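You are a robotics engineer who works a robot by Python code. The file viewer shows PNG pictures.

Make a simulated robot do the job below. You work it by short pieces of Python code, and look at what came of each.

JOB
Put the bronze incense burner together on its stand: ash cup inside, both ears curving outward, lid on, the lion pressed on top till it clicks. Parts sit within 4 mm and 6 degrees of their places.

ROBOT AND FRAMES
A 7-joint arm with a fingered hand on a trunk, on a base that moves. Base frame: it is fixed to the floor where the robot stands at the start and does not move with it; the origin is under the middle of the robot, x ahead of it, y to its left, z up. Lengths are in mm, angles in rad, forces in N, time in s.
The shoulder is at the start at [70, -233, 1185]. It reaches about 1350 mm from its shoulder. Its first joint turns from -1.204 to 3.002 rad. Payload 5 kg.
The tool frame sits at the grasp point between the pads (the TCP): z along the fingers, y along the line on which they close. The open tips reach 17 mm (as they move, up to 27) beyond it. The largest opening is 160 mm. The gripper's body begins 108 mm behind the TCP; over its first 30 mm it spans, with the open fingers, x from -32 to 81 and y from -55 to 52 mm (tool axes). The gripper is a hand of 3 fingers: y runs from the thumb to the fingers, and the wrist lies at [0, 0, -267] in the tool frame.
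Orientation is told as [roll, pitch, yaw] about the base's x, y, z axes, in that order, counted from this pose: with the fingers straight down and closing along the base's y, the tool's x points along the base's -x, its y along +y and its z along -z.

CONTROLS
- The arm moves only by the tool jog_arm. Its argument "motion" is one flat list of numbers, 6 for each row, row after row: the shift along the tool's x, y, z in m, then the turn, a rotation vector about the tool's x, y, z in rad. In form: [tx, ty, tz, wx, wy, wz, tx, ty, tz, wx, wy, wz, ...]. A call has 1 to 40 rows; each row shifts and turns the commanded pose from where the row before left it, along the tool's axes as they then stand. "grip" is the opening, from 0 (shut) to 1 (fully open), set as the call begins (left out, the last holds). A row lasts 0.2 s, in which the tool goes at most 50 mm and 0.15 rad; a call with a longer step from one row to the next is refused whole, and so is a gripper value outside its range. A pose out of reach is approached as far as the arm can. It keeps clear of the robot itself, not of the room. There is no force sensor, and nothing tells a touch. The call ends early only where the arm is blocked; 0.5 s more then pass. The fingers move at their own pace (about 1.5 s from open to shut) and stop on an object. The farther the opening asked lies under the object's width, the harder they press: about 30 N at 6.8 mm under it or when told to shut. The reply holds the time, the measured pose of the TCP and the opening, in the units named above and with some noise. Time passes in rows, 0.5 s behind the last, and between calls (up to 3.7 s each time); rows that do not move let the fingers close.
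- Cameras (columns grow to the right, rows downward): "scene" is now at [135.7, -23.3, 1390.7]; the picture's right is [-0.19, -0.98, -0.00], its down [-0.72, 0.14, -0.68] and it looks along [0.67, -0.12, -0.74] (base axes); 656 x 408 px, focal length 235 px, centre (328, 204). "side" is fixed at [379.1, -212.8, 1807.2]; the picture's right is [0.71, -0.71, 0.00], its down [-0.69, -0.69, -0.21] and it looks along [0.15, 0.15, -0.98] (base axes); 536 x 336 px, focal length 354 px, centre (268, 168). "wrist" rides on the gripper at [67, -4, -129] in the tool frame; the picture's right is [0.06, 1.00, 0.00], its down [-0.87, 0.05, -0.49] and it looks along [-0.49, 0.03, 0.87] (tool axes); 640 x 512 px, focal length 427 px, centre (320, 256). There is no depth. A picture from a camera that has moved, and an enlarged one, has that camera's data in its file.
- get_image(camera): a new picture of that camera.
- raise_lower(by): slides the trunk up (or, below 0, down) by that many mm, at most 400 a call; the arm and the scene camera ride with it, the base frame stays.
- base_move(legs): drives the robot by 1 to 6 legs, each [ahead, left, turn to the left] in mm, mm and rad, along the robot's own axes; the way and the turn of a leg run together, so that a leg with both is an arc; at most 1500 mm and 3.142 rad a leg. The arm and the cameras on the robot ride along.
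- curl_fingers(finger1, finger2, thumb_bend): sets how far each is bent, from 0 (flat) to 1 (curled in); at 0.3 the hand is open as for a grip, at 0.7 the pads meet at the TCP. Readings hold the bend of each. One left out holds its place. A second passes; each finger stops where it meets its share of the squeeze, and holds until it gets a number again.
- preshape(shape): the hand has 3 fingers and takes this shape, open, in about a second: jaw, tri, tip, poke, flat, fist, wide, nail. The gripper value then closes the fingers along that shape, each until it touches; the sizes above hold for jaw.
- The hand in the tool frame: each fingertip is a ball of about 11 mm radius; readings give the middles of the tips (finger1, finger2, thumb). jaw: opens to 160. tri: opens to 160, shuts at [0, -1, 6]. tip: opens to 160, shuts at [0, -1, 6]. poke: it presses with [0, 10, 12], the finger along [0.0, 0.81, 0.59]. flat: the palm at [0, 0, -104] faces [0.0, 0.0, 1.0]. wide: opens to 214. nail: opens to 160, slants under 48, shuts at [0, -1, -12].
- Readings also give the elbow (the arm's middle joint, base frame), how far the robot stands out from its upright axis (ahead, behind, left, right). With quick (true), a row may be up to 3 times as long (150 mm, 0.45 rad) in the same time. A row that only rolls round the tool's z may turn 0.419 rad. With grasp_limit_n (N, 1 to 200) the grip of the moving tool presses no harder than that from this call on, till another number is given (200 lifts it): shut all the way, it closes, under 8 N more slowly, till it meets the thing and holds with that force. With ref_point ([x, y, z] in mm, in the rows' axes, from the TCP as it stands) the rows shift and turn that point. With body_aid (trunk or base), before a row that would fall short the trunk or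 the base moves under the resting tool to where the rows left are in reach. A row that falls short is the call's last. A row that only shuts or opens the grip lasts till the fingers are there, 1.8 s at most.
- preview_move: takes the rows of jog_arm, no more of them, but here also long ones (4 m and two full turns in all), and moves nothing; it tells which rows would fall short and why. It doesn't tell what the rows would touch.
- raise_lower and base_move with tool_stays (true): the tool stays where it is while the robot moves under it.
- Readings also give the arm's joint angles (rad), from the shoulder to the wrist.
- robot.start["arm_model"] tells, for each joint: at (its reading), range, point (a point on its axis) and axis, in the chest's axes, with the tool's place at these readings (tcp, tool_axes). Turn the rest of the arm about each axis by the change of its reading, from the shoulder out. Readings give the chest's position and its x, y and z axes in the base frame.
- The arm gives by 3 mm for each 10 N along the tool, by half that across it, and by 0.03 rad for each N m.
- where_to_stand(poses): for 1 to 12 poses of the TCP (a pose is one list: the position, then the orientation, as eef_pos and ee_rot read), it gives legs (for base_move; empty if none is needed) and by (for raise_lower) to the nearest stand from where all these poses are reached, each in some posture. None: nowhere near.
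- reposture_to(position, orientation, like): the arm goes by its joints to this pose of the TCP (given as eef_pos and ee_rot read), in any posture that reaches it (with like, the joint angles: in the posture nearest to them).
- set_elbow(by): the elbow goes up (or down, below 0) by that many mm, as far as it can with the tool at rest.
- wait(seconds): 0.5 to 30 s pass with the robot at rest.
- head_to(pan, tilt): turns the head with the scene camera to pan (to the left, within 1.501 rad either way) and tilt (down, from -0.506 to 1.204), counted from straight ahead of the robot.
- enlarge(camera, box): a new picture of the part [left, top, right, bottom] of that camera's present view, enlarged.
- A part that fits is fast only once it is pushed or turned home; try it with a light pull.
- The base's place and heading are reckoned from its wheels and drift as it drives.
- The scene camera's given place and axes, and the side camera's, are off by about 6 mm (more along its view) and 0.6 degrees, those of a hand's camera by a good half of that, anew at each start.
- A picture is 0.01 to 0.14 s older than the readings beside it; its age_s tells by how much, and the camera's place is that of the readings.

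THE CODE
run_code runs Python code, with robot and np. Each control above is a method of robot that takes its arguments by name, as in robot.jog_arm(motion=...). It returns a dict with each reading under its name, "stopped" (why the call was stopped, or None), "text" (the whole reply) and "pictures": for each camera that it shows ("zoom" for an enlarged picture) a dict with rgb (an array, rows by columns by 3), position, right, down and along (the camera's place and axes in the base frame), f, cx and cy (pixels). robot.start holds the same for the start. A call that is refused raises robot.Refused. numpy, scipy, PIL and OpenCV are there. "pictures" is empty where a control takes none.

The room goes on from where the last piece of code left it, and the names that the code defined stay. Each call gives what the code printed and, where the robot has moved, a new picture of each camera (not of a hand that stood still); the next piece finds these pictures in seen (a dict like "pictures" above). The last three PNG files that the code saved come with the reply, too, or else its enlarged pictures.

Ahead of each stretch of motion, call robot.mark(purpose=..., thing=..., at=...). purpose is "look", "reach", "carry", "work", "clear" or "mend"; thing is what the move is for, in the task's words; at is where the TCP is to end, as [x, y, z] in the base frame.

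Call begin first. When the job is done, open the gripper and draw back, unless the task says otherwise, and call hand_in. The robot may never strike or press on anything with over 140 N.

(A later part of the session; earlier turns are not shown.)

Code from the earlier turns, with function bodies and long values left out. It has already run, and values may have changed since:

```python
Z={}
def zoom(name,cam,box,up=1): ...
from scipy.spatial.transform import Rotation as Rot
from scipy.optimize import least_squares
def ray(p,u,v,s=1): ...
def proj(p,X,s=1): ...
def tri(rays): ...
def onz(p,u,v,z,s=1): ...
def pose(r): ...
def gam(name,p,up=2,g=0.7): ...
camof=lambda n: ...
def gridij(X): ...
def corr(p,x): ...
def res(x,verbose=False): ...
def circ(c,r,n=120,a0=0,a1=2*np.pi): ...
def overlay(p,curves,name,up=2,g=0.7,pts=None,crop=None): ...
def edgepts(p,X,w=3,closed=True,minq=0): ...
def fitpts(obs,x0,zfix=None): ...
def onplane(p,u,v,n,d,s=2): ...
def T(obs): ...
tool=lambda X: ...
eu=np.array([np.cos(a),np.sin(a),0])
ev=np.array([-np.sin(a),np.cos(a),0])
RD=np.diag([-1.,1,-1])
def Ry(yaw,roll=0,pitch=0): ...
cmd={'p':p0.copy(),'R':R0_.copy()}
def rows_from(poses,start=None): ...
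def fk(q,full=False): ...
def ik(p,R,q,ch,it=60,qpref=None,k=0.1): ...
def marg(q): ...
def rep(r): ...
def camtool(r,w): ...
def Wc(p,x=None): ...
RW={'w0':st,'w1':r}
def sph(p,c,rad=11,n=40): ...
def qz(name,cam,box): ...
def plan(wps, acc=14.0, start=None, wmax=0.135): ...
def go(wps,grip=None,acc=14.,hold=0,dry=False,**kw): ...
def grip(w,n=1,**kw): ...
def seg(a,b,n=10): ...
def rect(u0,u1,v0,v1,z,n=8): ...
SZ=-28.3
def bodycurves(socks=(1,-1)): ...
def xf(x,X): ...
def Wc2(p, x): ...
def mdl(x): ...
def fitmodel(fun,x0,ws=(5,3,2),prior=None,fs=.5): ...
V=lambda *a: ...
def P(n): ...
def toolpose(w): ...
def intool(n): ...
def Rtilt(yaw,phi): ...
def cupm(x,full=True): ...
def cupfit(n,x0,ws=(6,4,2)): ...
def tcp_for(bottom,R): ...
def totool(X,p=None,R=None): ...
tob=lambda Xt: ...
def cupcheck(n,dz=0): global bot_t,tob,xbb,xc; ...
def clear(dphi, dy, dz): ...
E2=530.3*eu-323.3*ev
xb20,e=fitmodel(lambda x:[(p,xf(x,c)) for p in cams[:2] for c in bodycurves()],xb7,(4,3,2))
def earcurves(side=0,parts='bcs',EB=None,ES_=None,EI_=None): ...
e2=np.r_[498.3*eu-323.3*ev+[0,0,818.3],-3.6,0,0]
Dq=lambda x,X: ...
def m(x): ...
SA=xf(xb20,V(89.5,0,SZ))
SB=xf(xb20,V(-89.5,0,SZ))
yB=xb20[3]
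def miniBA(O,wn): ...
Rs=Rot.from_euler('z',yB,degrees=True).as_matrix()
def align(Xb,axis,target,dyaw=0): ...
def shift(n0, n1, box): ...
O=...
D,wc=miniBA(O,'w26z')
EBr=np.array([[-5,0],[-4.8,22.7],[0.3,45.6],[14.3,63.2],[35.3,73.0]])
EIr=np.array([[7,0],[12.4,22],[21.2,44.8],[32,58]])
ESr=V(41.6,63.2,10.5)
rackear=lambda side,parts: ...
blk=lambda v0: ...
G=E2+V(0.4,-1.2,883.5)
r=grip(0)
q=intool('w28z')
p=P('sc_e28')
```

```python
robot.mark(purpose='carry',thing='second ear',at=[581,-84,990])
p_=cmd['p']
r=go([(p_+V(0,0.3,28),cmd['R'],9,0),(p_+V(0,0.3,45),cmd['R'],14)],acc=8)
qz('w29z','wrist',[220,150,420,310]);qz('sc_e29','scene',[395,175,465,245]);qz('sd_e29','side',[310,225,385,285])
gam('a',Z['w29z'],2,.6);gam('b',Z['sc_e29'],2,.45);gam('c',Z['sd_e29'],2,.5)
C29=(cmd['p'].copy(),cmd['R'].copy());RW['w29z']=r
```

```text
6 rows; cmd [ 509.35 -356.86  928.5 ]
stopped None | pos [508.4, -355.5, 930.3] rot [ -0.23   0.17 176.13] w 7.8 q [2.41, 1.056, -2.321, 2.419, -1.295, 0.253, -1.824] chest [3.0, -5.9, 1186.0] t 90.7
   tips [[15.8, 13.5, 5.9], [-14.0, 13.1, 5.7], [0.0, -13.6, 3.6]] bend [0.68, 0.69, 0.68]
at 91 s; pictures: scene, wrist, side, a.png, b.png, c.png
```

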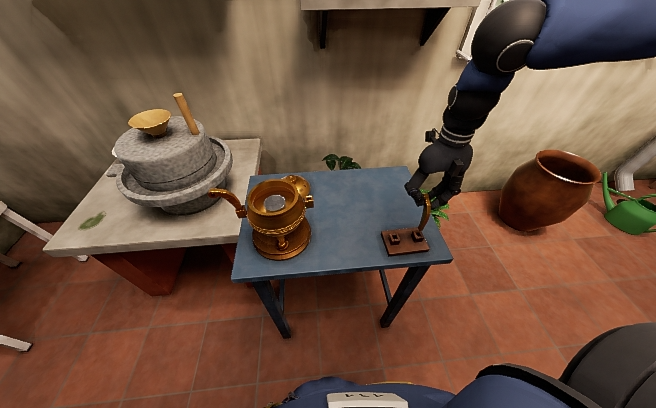

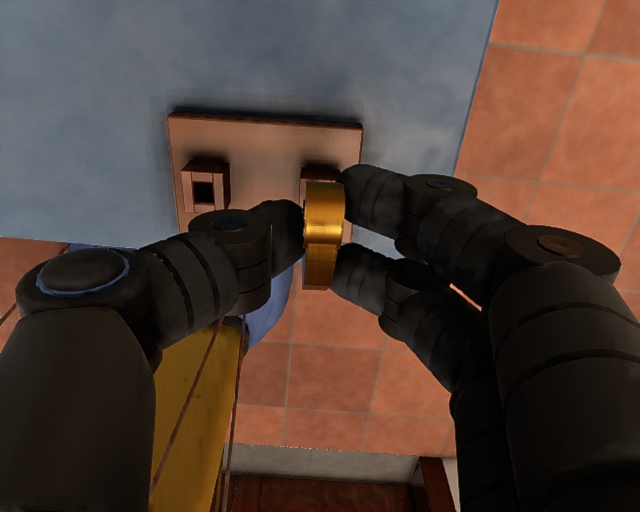

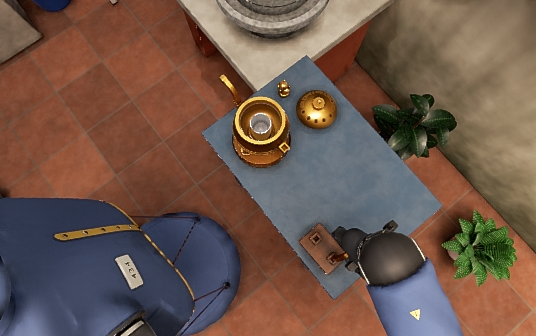

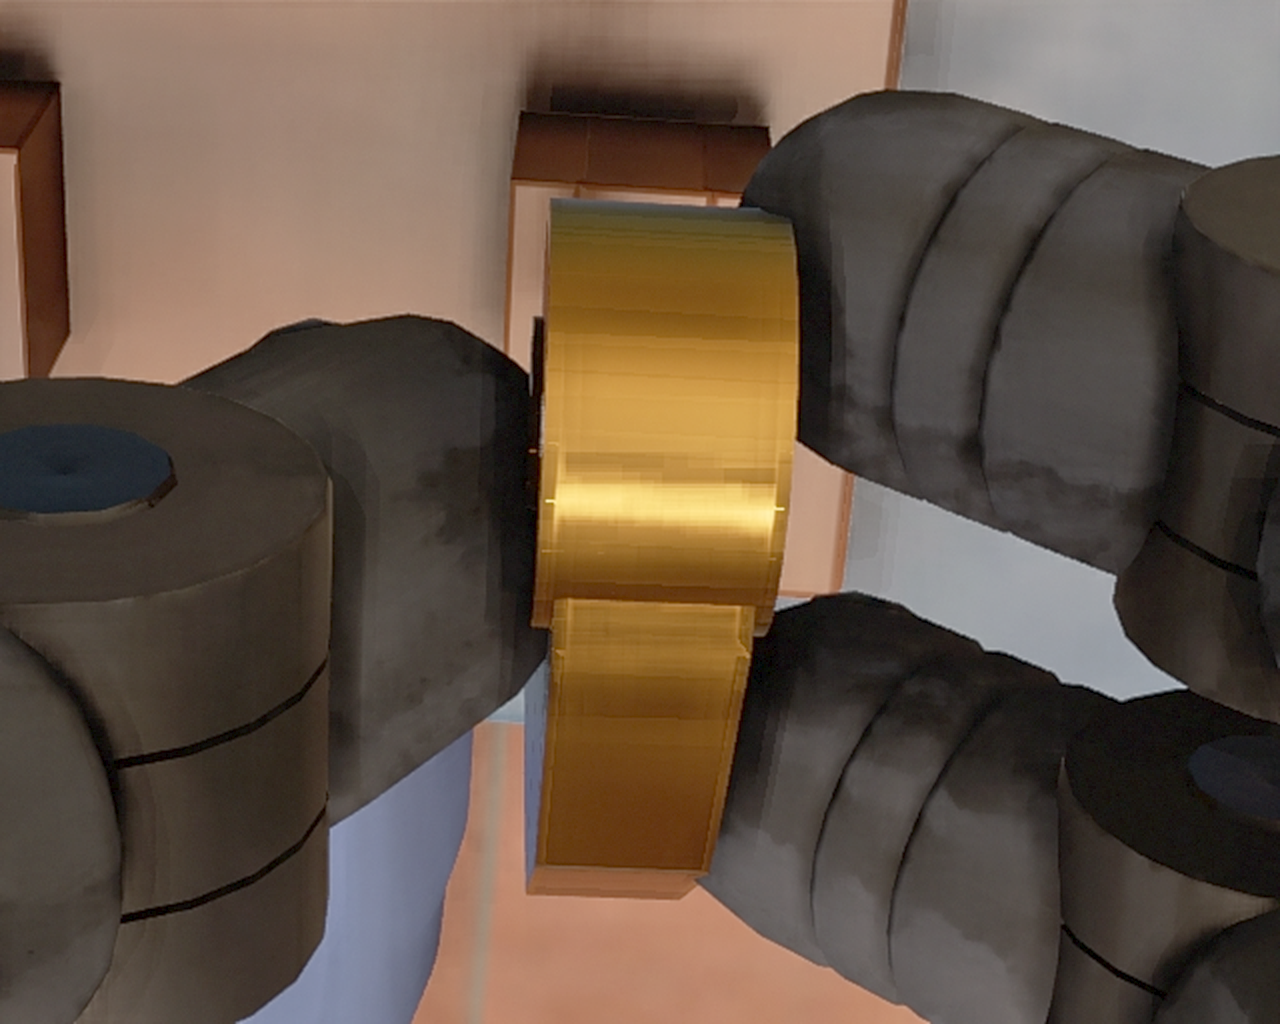

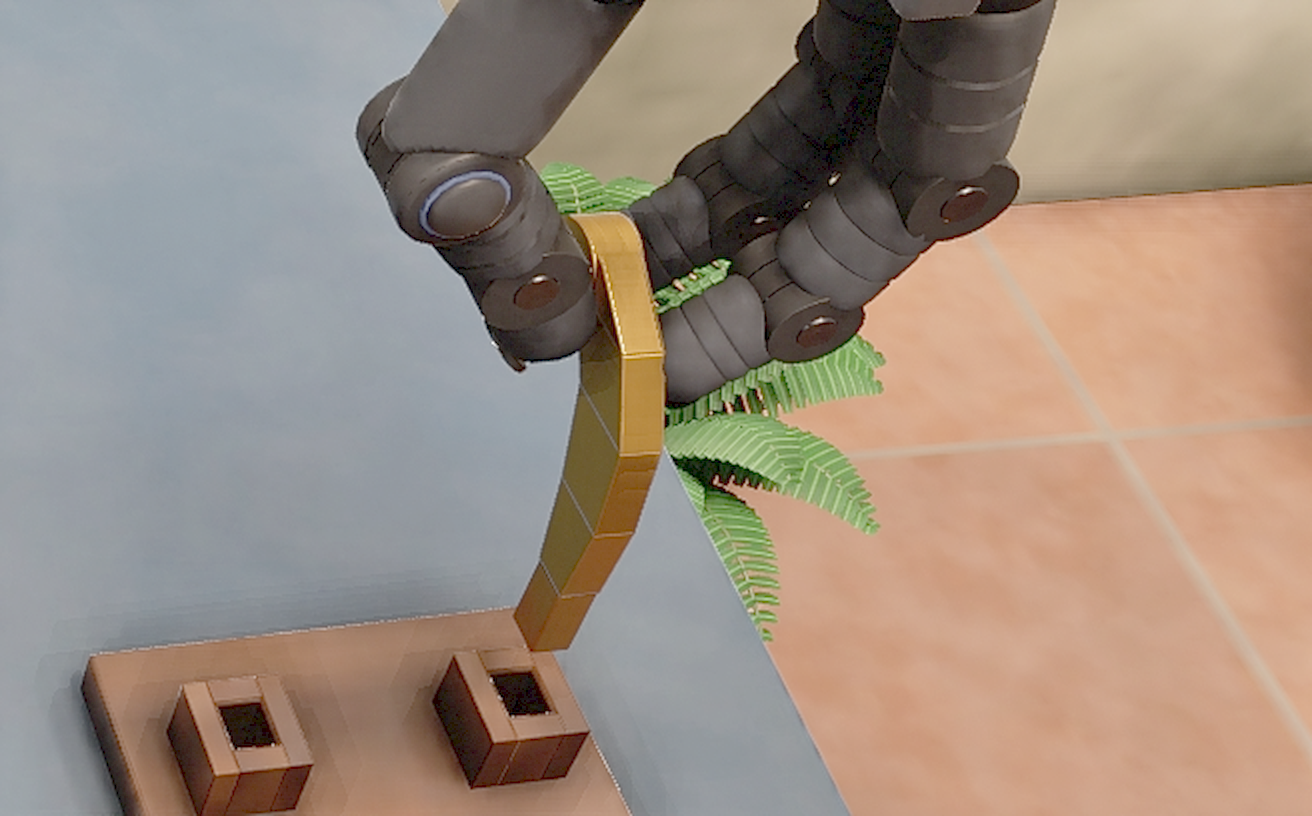

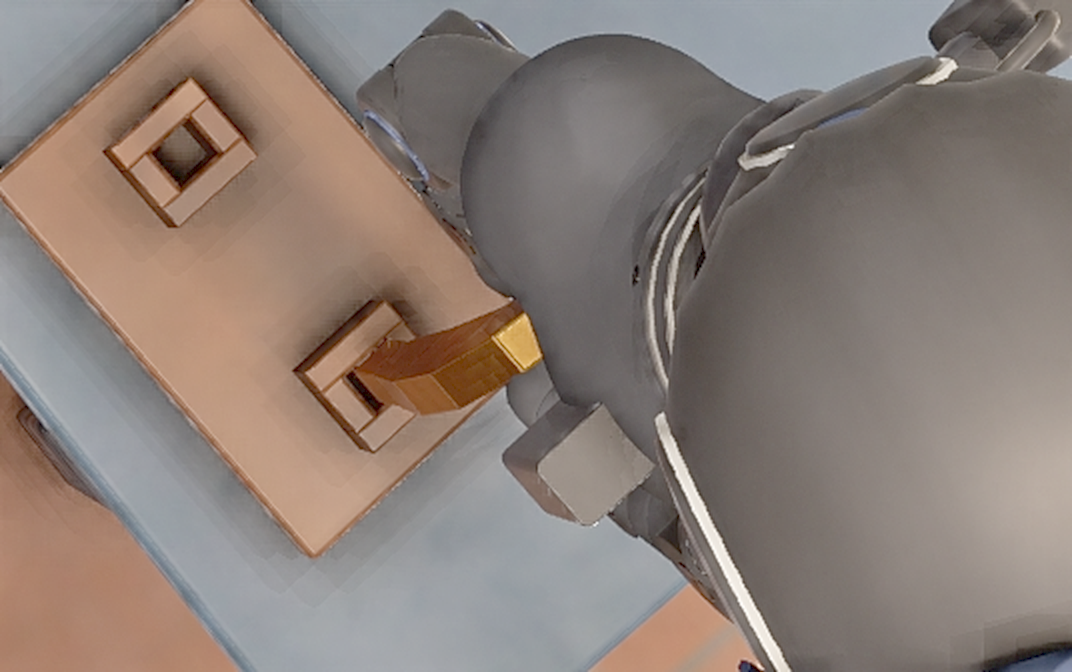

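```python
EP={'b':(-5.85,-22.3),'k0':(-5.9,-.9),'k1':(-7,23),'k2':(-3.05,45.75),'k3':(9.8,63.7),'bi':(5.85,-22.3),'k0i':(5.75,-.6),'k1i':(10.6,22.6)}
def ept(k):
    u,z=EP[k[:-1]];return V(u,4.85 if k[-1]=='L' else -4.85,z)
def earpose(obs,x0,prior=None):
    def rr(x):
        r=np.concatenate([proj(P(n),xf(x,ept(k)),2)-[u,v] for n,d in obs.items() for k,(u,v) in d.items()])
        return r if prior is None else np.r_[r,prior(x)]
    s=least_squares(rr,x0);print('ear',s.x,'rms',np.sqrt((s.fun**2).mean()));return s.x
obs29={'sc_e29':dict(bL=(531,652),bR=(568,648),biL=(513,615),k0L=(559,597),k0R=(596,593),k0iL=(540,561),k1L=(593,536),k1R=(634,532),k1iL=(563,482),k2L=(618,455),k2R=(661,454),k3L=(622,355),k3R=(664,353)),
'sd_e29':dict(k3L=(492,336),k3R=(523,372),k2L=(431,375),k2R=(459,408),k1L=(394,381),k1R=(422,415),bL=(354,371),bR=(380,403))}
xe=earpose(obs29,e2+[0,0,45,0,0,0])
Re=Rot.from_euler('zxy',xe[3:],degrees=True).as_matrix()
# ear in the hand (against the mean of command and reading)
pa=(cmd['p']+np.array(r['eef_pos']))/2;Ra=pose(r)[1]
Et=Ra.T@(xe[:3]-pa);ER=Ra.T@Re;print(Et,ER)
RsB=Rot.from_euler('z',yB+180,degrees=True).as_matrix()
Rn=RsB@ER.T;print(Rot.from_matrix(Rn@RD).as_euler('xyz',degrees=True))
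H=SB+V(0,0,22.3+9)-Rn@Et;print(H)
r=go([(cmd['p']+V(8,25,55),Ry(168),30,40),(V(H[0]-12,H[1]-45,H[2]+22),Rn,42,35),(H+V(0,0,12),Rn,25,10),(H,Rn,10)],acc=11)
qz('w30z','wrist',[200,130,440,322]);qz('sc_e30','scene',[280,160,350,225]);qz('sd_e30','side',[255,115,325,170])
gam('a',Z['w30z'],2,.6);gam('b',Z['sc_e30'],2,.45);gam('c',Z['sd_e30'],2,.5)
```

```text
ear [ 478.21 -350.73  865.36   -4.42    1.99    1.86] rms 1.291120114576385
[-31.16  -3.11  63.96] [[ 1.    0.01  0.04]
 [ 0.01 -1.    0.03]
 [ 0.04 -0.03 -1.  ]]
[ 1.63  2.16 90.38]
[ 579.93  -84.65 1020.1 ]
19 rows; cmd [ 579.93  -84.65 1020.1 ]
stopped None | pos [581.1, -85.5, 1020.2] rot [ 1.72  2.01 90.47] w 7.4 q [2.306, 0.489, -2.021, 2.194, -1.169, 0.503, 0.068] chest [5.1, -2.8, 1184.7] t 95.0
   tips [[15.8, 13.5, 5.9], [-14.0, 13.1, 5.7], [0.0, -13.6, 3.6]] bend [0.68, 0.69, 0.68]
at 95 s; pictures: scene, wrist, side, a.png, b.png, c.png
```

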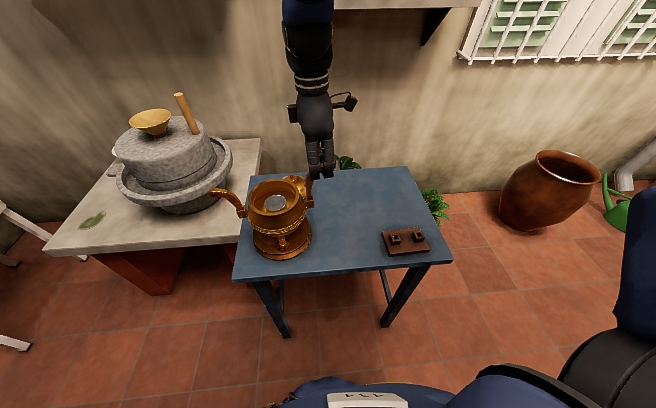

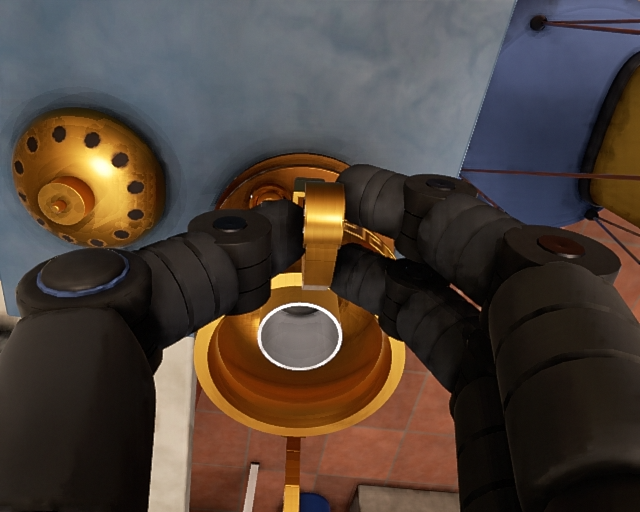

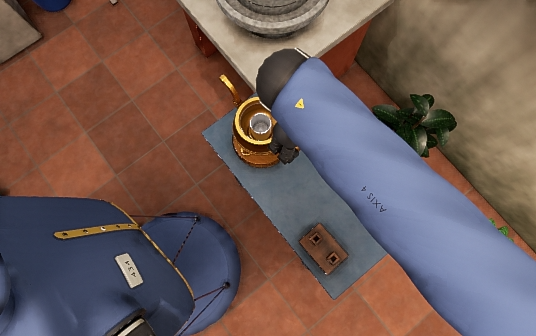

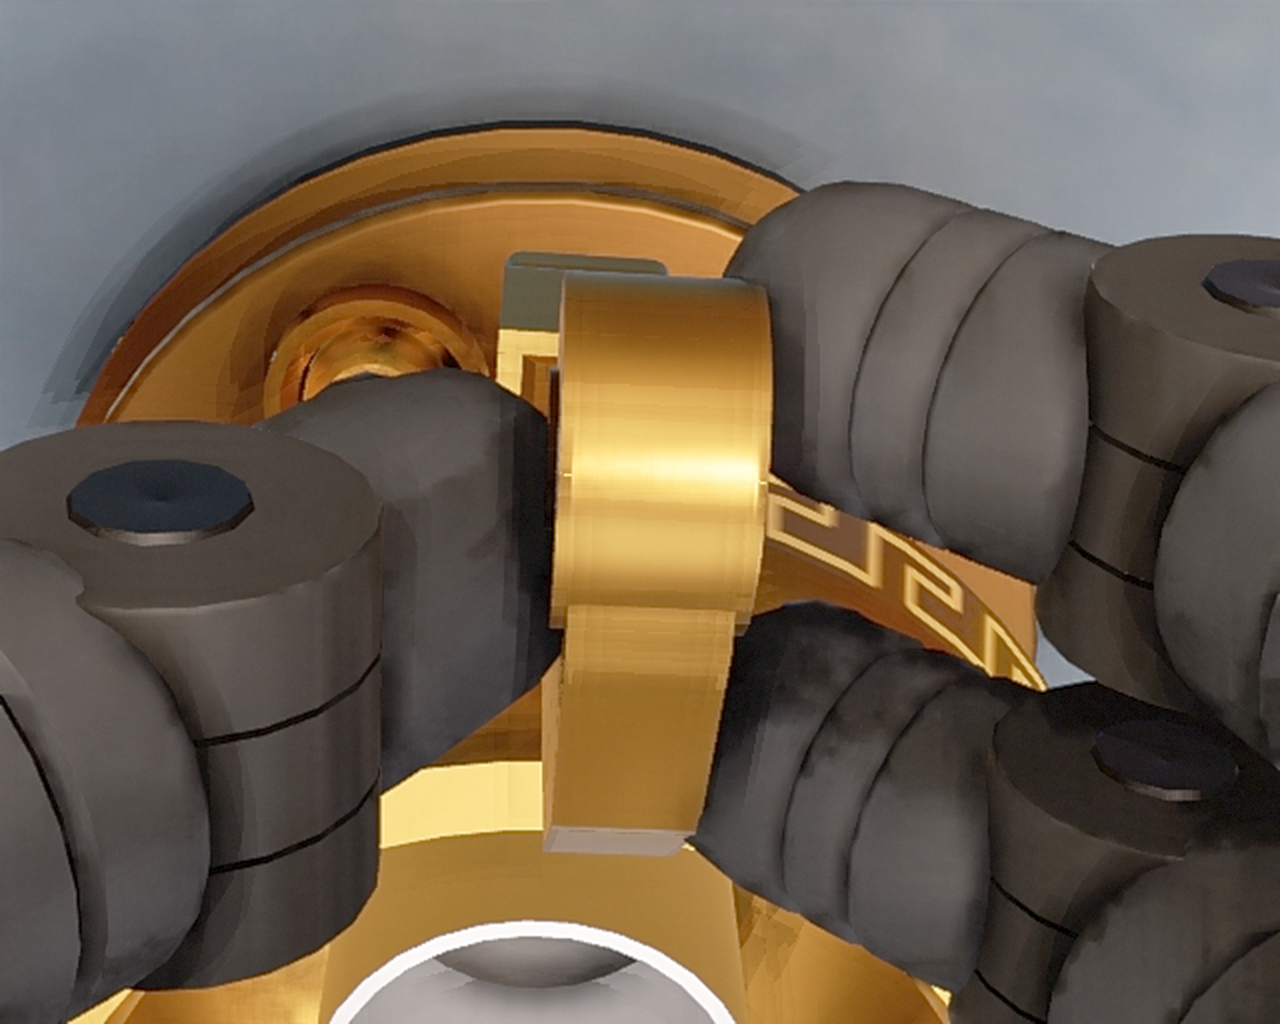

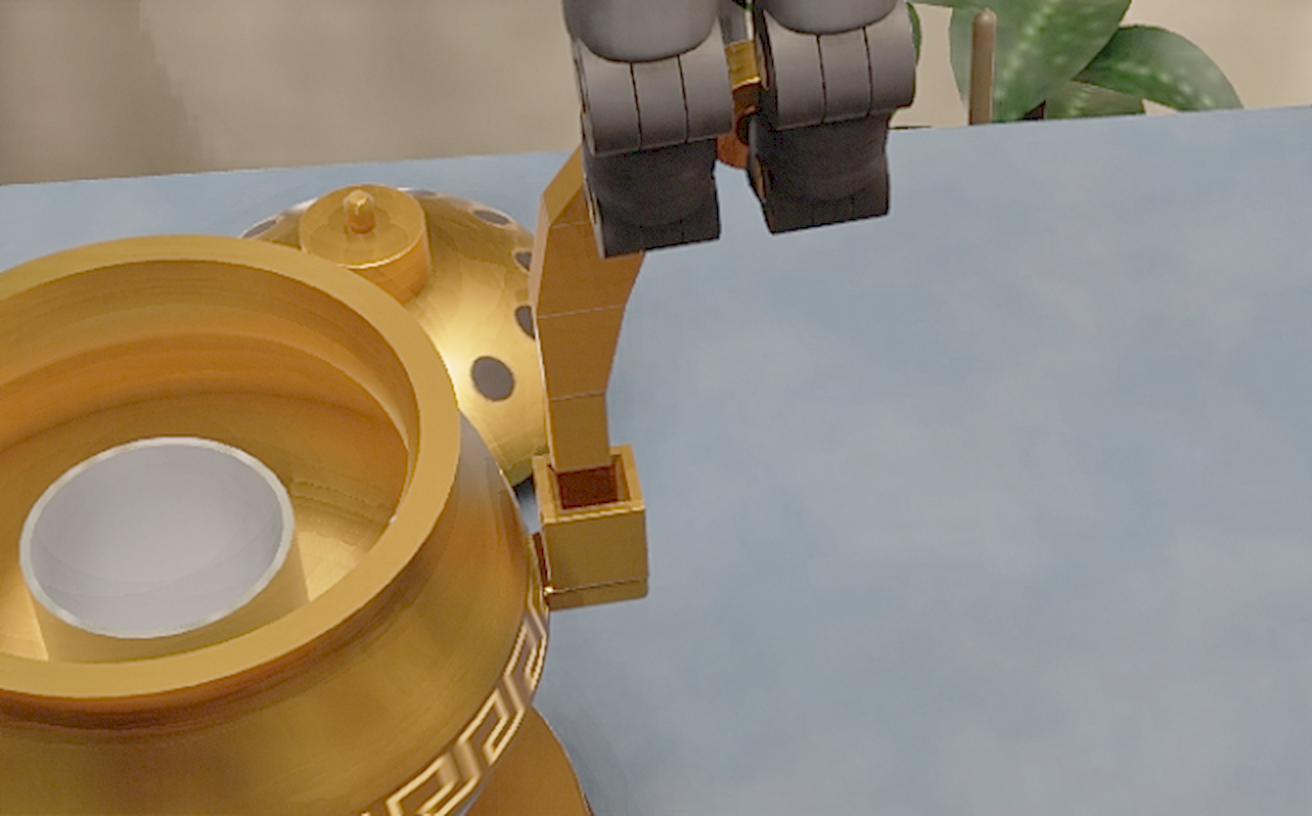

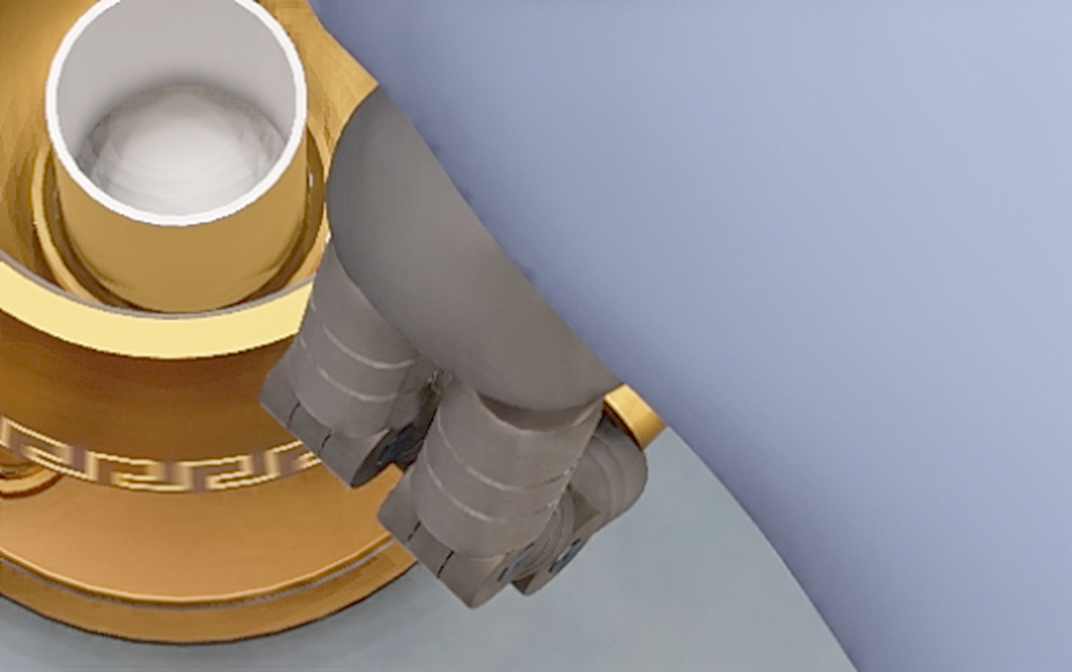

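```python
def bodynow(tag,x0):
    qz('sc_b'+tag,'scene',[205,168,345,266]);qz('sd_b'+tag,'side',[205,85,325,170])
    cams=[P('sc_b'+tag),P('sd_b'+tag)]
    x,e=fitmodel(lambda x:[(p,xf(x,c)) for p in cams for c in bodycurves()],x0,(3,2));print('body',x,e);return x
xb30=bodynow('30',xb20)
Z['w30']=robot.get_image(camera='wrist')['pictures']['wrist'];qz('w30r','wrist',[170,240,450,464])
SB=xf(xb30,V(-89.5,0,SZ))
for nm,uv in dict(ON=(644,509),IN=(543,518),IF=(532,458),OF=(632,446)).items():print(nm,RsB.T@(onz(P('sc_e30'),*uv,SB[2],2)-SB))
sockpts=[(SB+RsB@V(10.5,9.6,0),(498,329))]
def wfit(x):
    p=corr(P('w30r'),x);return [(p,xf(xb30,circ([0,0,0],rad,70,-1.6,1.6))) for rad in(64.3,56.15)]+[(p,xf(xb30,circ([-.1,.08,-23.8],rad,50))) for rad in(28.19,25.94)]
wc,e=fitmodel(wfit,np.zeros(6),(12,8,4,2),prior=lambda x:np.r_[x[:3]/1.5,x[3:]/.002,(proj(corr(P('w30z'),x),sockpts[0][0],2)-sockpts[0][1])/2]);print(wc*[1,1,1,57.3,57.3,57.3],e,proj(corr(P('w30z'),wc),sockpts[0][0],2))
Pold=P
def P(n): return corr(Pold(n),wc) if n=='w30z' else Pold(n)
x0=np.r_[SB+[0,0,31.3],yB-180,0,0]
obs={'sc_e30':dict(bR=(553,474),biR=(611,467),k0R=(550,399),k0iR=(607,392),k1R=(538,317),k1iR=(625,305),k2R=(548,225),k2L=(542,198)),'w30z':dict(k3L=(551,826),k3R=(697,833),k2L=(545,851),k2R=(678,856))}
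for sg in(.3,1,10):
    xe=earpose(obs,x0,lambda x:(x[3:]-x0[3:])/sg*1.5);print(RsB.T@(xf(xe,V(0,0,-22.3))-SB),RsB.T@(xe[:3]-SB))
P=Pold
pa,Ra=pose(r);print('from readings',RsB.T@(pa+Ra@(Et+ER@V(0,0,-22.3))-SB))
```

```text
body [581.21  33.49 952.2   89.61  -0.02  -0.  ] 0.21095410950561092
ON [10.42 -9.56  0.  ]
IN [-10.77  -8.01   0.  ]
IF [-10.76   9.75   0.  ]
OF [10.76  9.14  0.  ]
[ 0.17  1.35  1.82  0.04 -0.05  0.02] 0.1680343609564494 [497.47 327.2 ]
ear [578.61 -54.66 957.62 -89.84   0.24   0.3 ] rms 2.0709400919621905
[-1.44 -2.12 11.38] [-1.35 -2.   33.68]
ear [578.53 -54.6  957.68 -89.33   0.33   0.34] rms 1.9587565607274227
[-1.54 -2.21 11.45] [-1.41 -2.08 33.75]
ear [578.54 -54.59 957.68 -89.19   0.35   0.32] rms 1.933939281247691
[-1.56 -2.2  11.45] [-1.42 -2.07 33.75]
from readings [0.51 1.42 8.89]
at 95 s; pictures: 231_zoom.png, 232_zoom.png, 234_zoom.png
```

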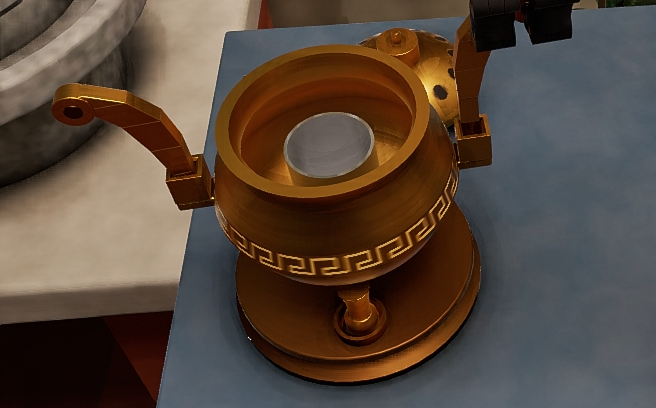

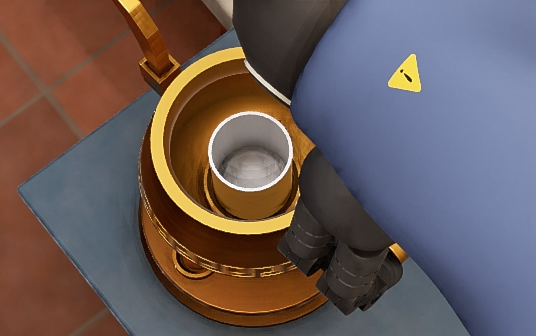

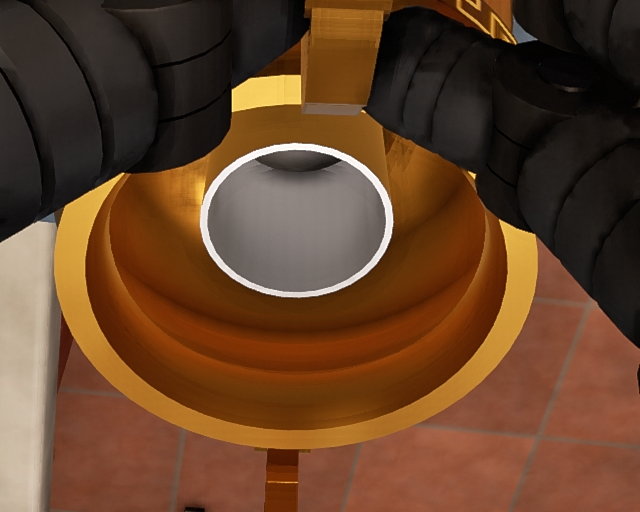

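```python
print(Z['w30z']['position'],Z['w30r']['position'],Z['w30']['position'])
def camR(p):return np.c_[p['right'],p['down'],p['along']]
def joint(x,ret=False):
    c29=corr(P('w29z'),x[:6]);c30=corr(P('w30z'),x[6:12]);e=x[12:18]
    to29=lambda X:c29['position']+camR(c29)@(camR(c30).T@(X-c30['position']))
    r=list(x[:3]/1.3)+list(x[3:6]/.002)+list((x[6:9]-wc[:3])/.25)+list((x[9:12]-wc[3:])/.001)
    for n,d in obs29.items():
        for k,uv in d.items():r+=list((proj(P(n),to29(xf(e,ept(k))),2)-uv)/1.5)
    for k,uv in obs['sc_e30'].items():r+=list((proj(P('sc_e30'),xf(e,ept(k)),2)-uv)/1.5)
    for k,uv in obs['w30z'].items():r+=list((proj(c30,xf(e,ept(k)),2)-uv)/[2.5,6])
    r+=list((proj(c30,xf(e,V(46.5,0,61)),2)-(663,275))/[2.5,25])
    # rack block 2 in the wrist picture of the first stop: far top edge and its left side
    B=lambda u,v,z:u*eu+v*ev+V(0,0,z)
    r+=list((proj(c29,B(511.4,-309.6,818.3),2)-(512,179))/5)
    if ret:return e,np.array(r)
    return np.array(r)
s=least_squares(joint,np.r_[np.zeros(6),wc,xe],x_scale='jac');e_,rr_=joint(s.x,True)
print(s.x[:12].reshape(2,6)*[1,1,1,57.3,57.3,57.3],e_,np.sqrt((rr_**2).mean()))
print(rr_[-32:])
print('bottom',RsB.T@(xf(e_,V(0,0,-22.3))-SB),'shoulder',RsB.T@(e_[:3]-SB))
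c30=corr(P('w30z'),s.x[6:12])
tn=[seg(xf(e_,V(u,v,-22.3)),xf(e_,V(u2,v2,-22.3))) for (u,v),(u2,v2) in[((-5.85,-4.85),(5.85,-4.85)),((5.85,-4.85),(5.85,4.85)),((5.85,4.85),(-5.85,4.85)),((-5.85,4.85),(-5.85,-4.85))]]
overlay(c30,[xf(xb30,c) for c in bodycurves((-1,))]+[np.concatenate(tn)]+[xf(e_,c) for c in earcurves(0,'bc')],'a',2,.6)
overlay(P('sc_e30'),[xf(xb30,c) for c in bodycurves((-1,))]+[np.concatenate(tn)]+[xf(e_,c) for c in earcurves(-1,'bcis')],'b',2,.5)
```

```text
[ 588.1 -147.8 1149.9] [ 588.1 -147.8 1149.9] [ 588.1 -147.8 1149.9]
[[ 1.2   0.34 -0.63  0.15  0.06  0.01]
 [ 0.12  1.45  1.71  0.06 -0.05  0.03]] [578.87 -54.78 957.36 -89.79   0.24  -0.07] 1.0416503954291794
[-0.58 -0.3   0.43 -0.14  1.97  0.18  0.47 -0.51 -0.48  1.67 -0.51  0.29 -1.25 -0.52 -0.04  0.39  0.57  1.02 -0.2  -3.04  1.82 -0.56  0.35 -0.81  1.18 -0.95
 -2.09 -0.99 -0.32  0.72 -2.58  3.21]
bottom [-1.33 -1.72 11.13] shoulder [-1.23 -1.74 33.43]
at 95 s; pictures: a.png, b.png
```

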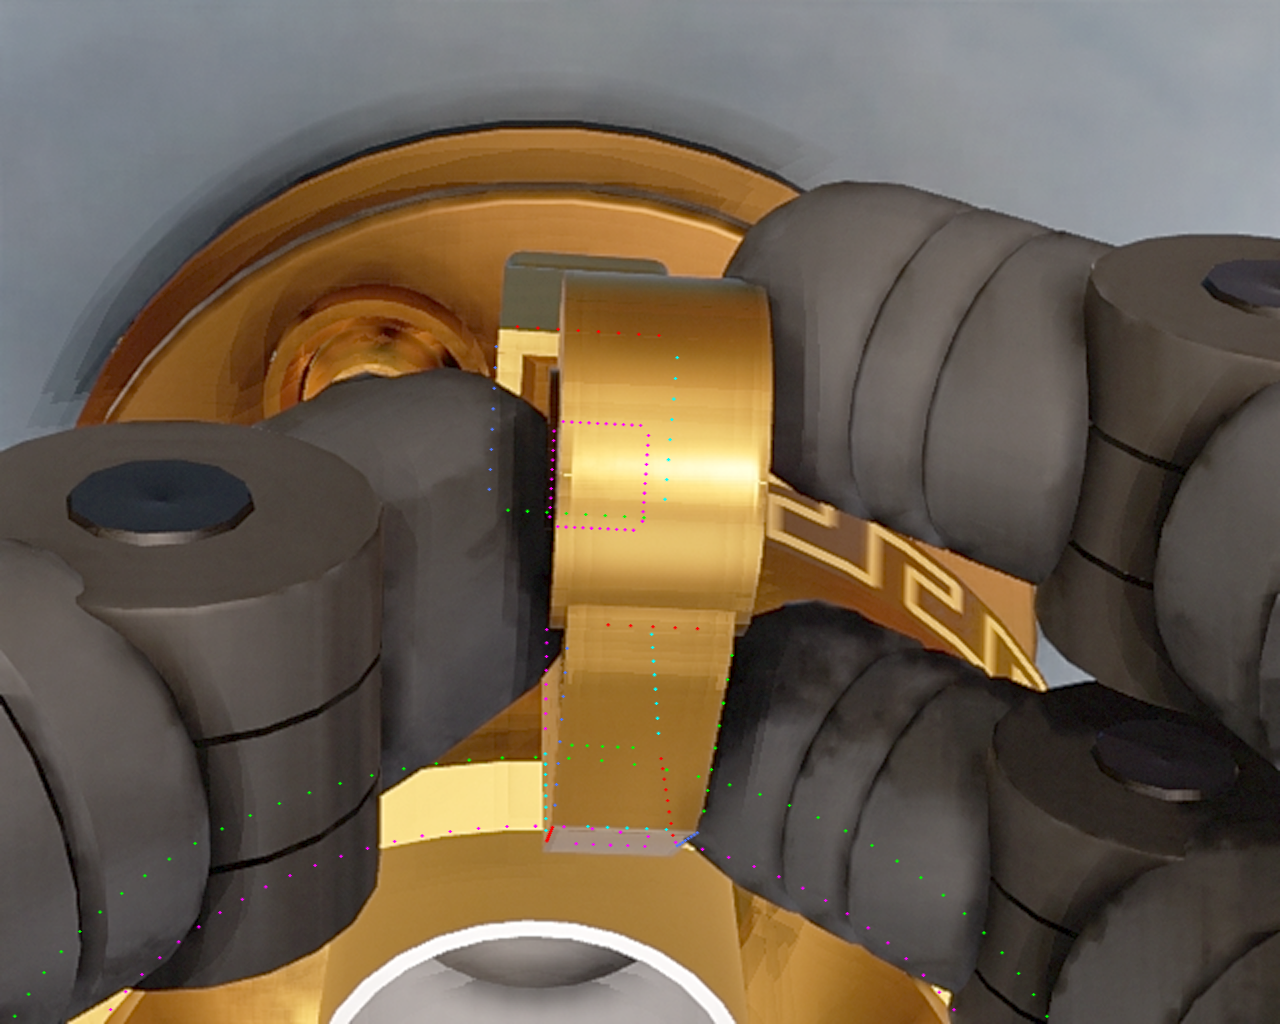

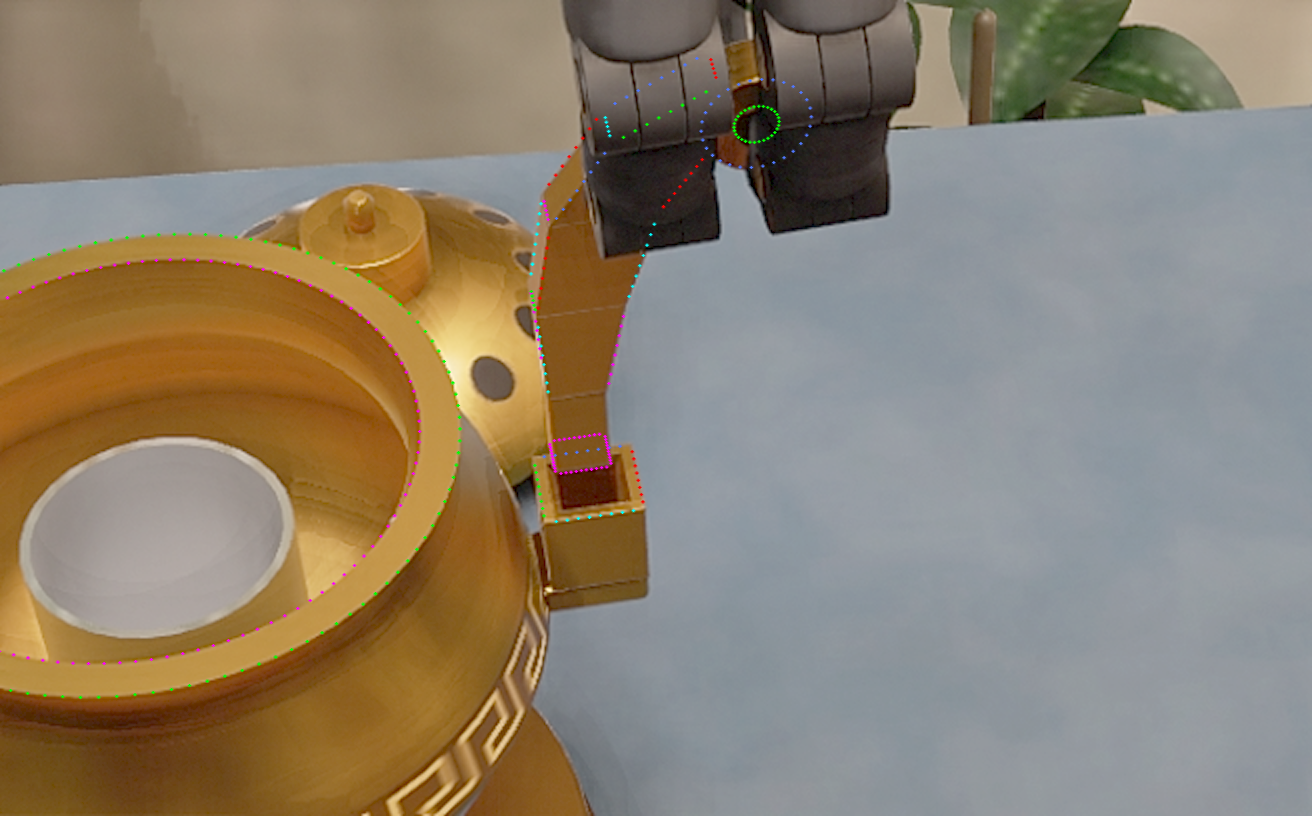

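```python
pn=cmd['p']+RsB@V(1.3,1.6,-9.3)
r=go([(pn+V(0,0,4),cmd['R'],5,2),(pn,cmd['R'],4)],acc=5)
qz('w31z','wrist',[200,130,440,322]);qz('sc_e31','scene',[280,160,350,225]);qz('w31r','wrist',[170,240,450,464])
def wfit(x):
    p=corr(P('w31r'),x);return [(p,xf(xb30,circ([0,0,0],rad,70,-1.6,1.6))) for rad in(64.3,56.15)]+[(p,xf(xb30,circ([-.1,.08,-23.8],rad,50))) for rad in(28.19,25.94)]
wc31,e=fitmodel(wfit,np.zeros(6),(14,8,4,2),prior=lambda x:np.r_[x[:3]/1.5,x[3:]/.002]);print(wc31*[1,1,1,57.3,57.3,57.3],e)
c31=corr(P('w31z'),wc31)
mv=lambda X:c31['position']+(X-c30['position'])@camR(c30)@camR(c31).T
print('bottom',RsB.T@(mv(xf(e_,V(0,0,-22.3)))-SB),'shoulder',RsB.T@(mv(e_[:3])-SB))
overlay(c31,[xf(xb30,c) for c in bodycurves((-1,))]+[mv(np.concatenate(tn))],'a',2,.6)
overlay(P('sc_e31'),[xf(xb30,c) for c in bodycurves((-1,))]+[mv(np.concatenate(tn))]+[mv(xf(e_,c)) for c in earcurves(-1,'bcis')],'b',2,.5)
```

```text
3 rows; cmd [ 581.52  -85.95 1010.8 ]
stopped None | pos [581.2, -86.0, 1011.5] rot [ 1.72  2.01 90.47] w 7.4 q [2.292, 0.489, -2.025, 2.199, -1.166, 0.487, 0.07] chest [5.2, -2.7, 1184.7] t 96.0
   tips [[15.8, 13.5, 5.9], [-14.0, 13.1, 5.7], [0.0, -13.6, 3.6]] bend [0.68, 0.69, 0.68]
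[-0.39  0.73  0.32 -0.09 -0.05  0.01] 0.23748641086942784
bottom [-0.23 -1.6   2.12] shoulder [-0.17 -1.61 24.42]
at 96 s; pictures: scene, wrist, side, a.png, b.png
```

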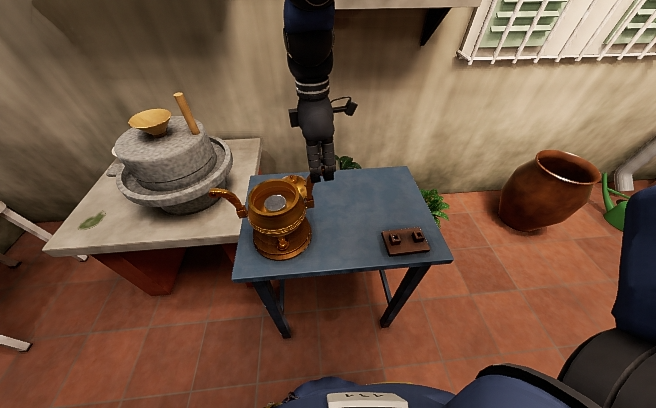

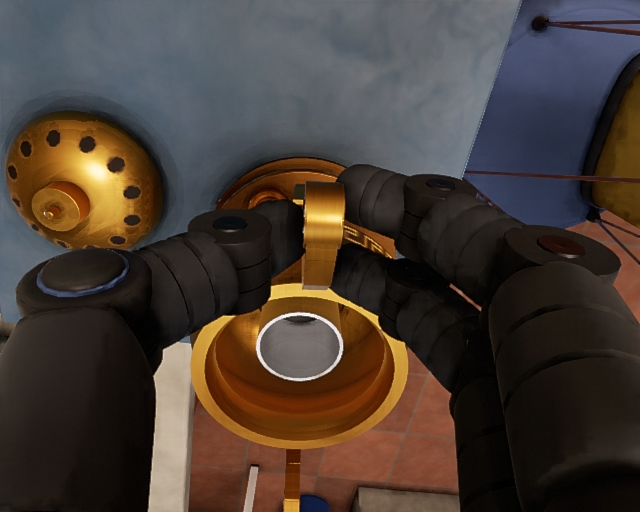

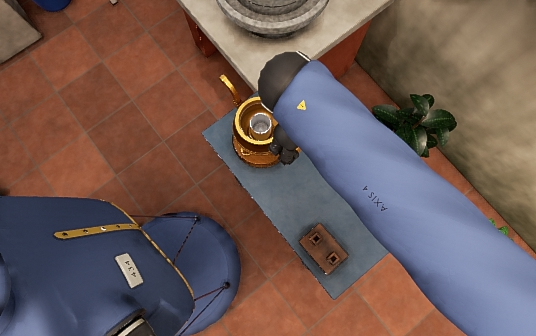

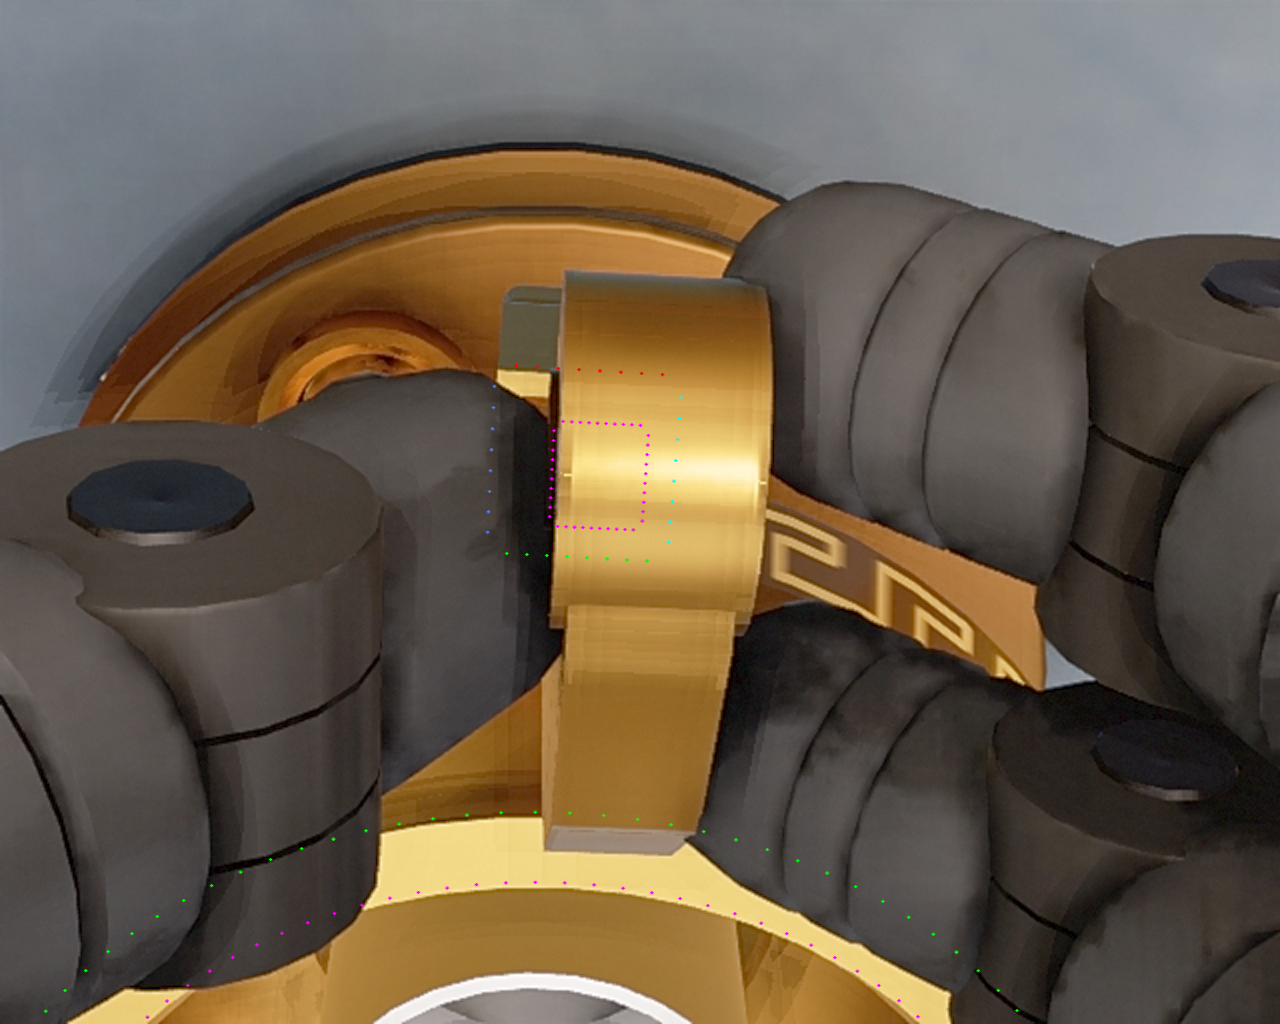

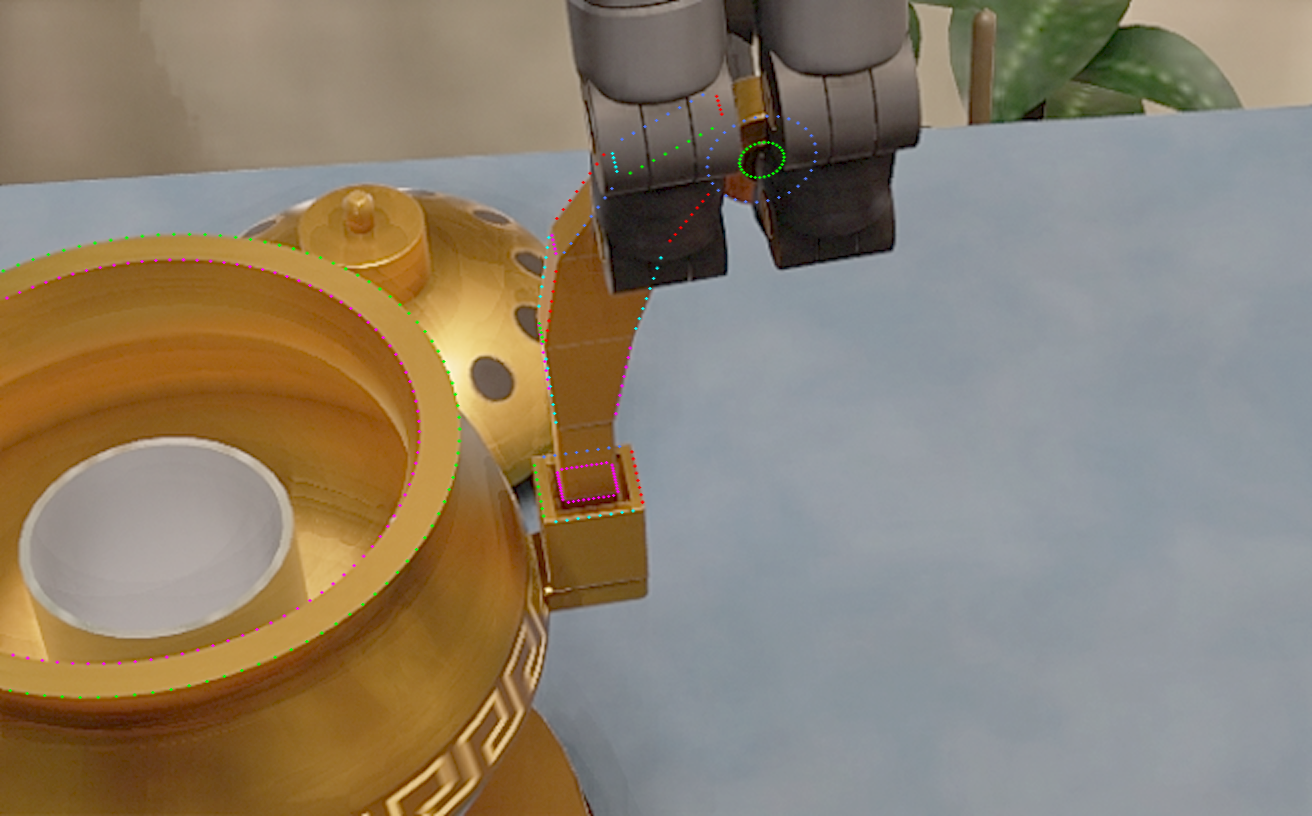

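```python
pn=cmd['p']+RsB@V(0.15,1.3,-0.4)
robot.mark(purpose='carry',thing='second ear',at=(pn-[0,0,25]).tolist())
r=go([(pn,cmd['R'],2,0.5),(pn-V(0,0,5),cmd['R'],2.5,0),(pn-V(0,0,25.2),cmd['R'],5)],acc=4)
qz('sc_e32','scene',[280,160,350,225]);qz('w32z','wrist',[200,130,440,322])
sh=V(0,0,-24.3)+RsB@V(.2,1.5,0)
overlay(P('sc_e32'),[xf(xb30,c) for c in bodycurves((-1,))]+[mv(xf(e_,c))+sh for c in earcurves(-1,'bcis')],'b',2,.5);gam('a',Z['w32z'],2,.6)
```

```text
8 rows; cmd [582.82 -86.11 985.2 ]
stopped None | pos [582.8, -88.5, 988.3] rot [ 1.72  1.89 90.64] w 7.8 q [2.255, 0.487, -2.035, 2.203, -1.159, 0.443, 0.073] chest [5.2, -2.8, 1184.8] t 97.8
   tips [[15.8, 13.5, 5.9], [-14.0, 13.1, 5.7], [0.0, -13.6, 3.6]] bend [0.68, 0.69, 0.68]
at 98 s; pictures: scene, wrist, side, b.png, a.png
```

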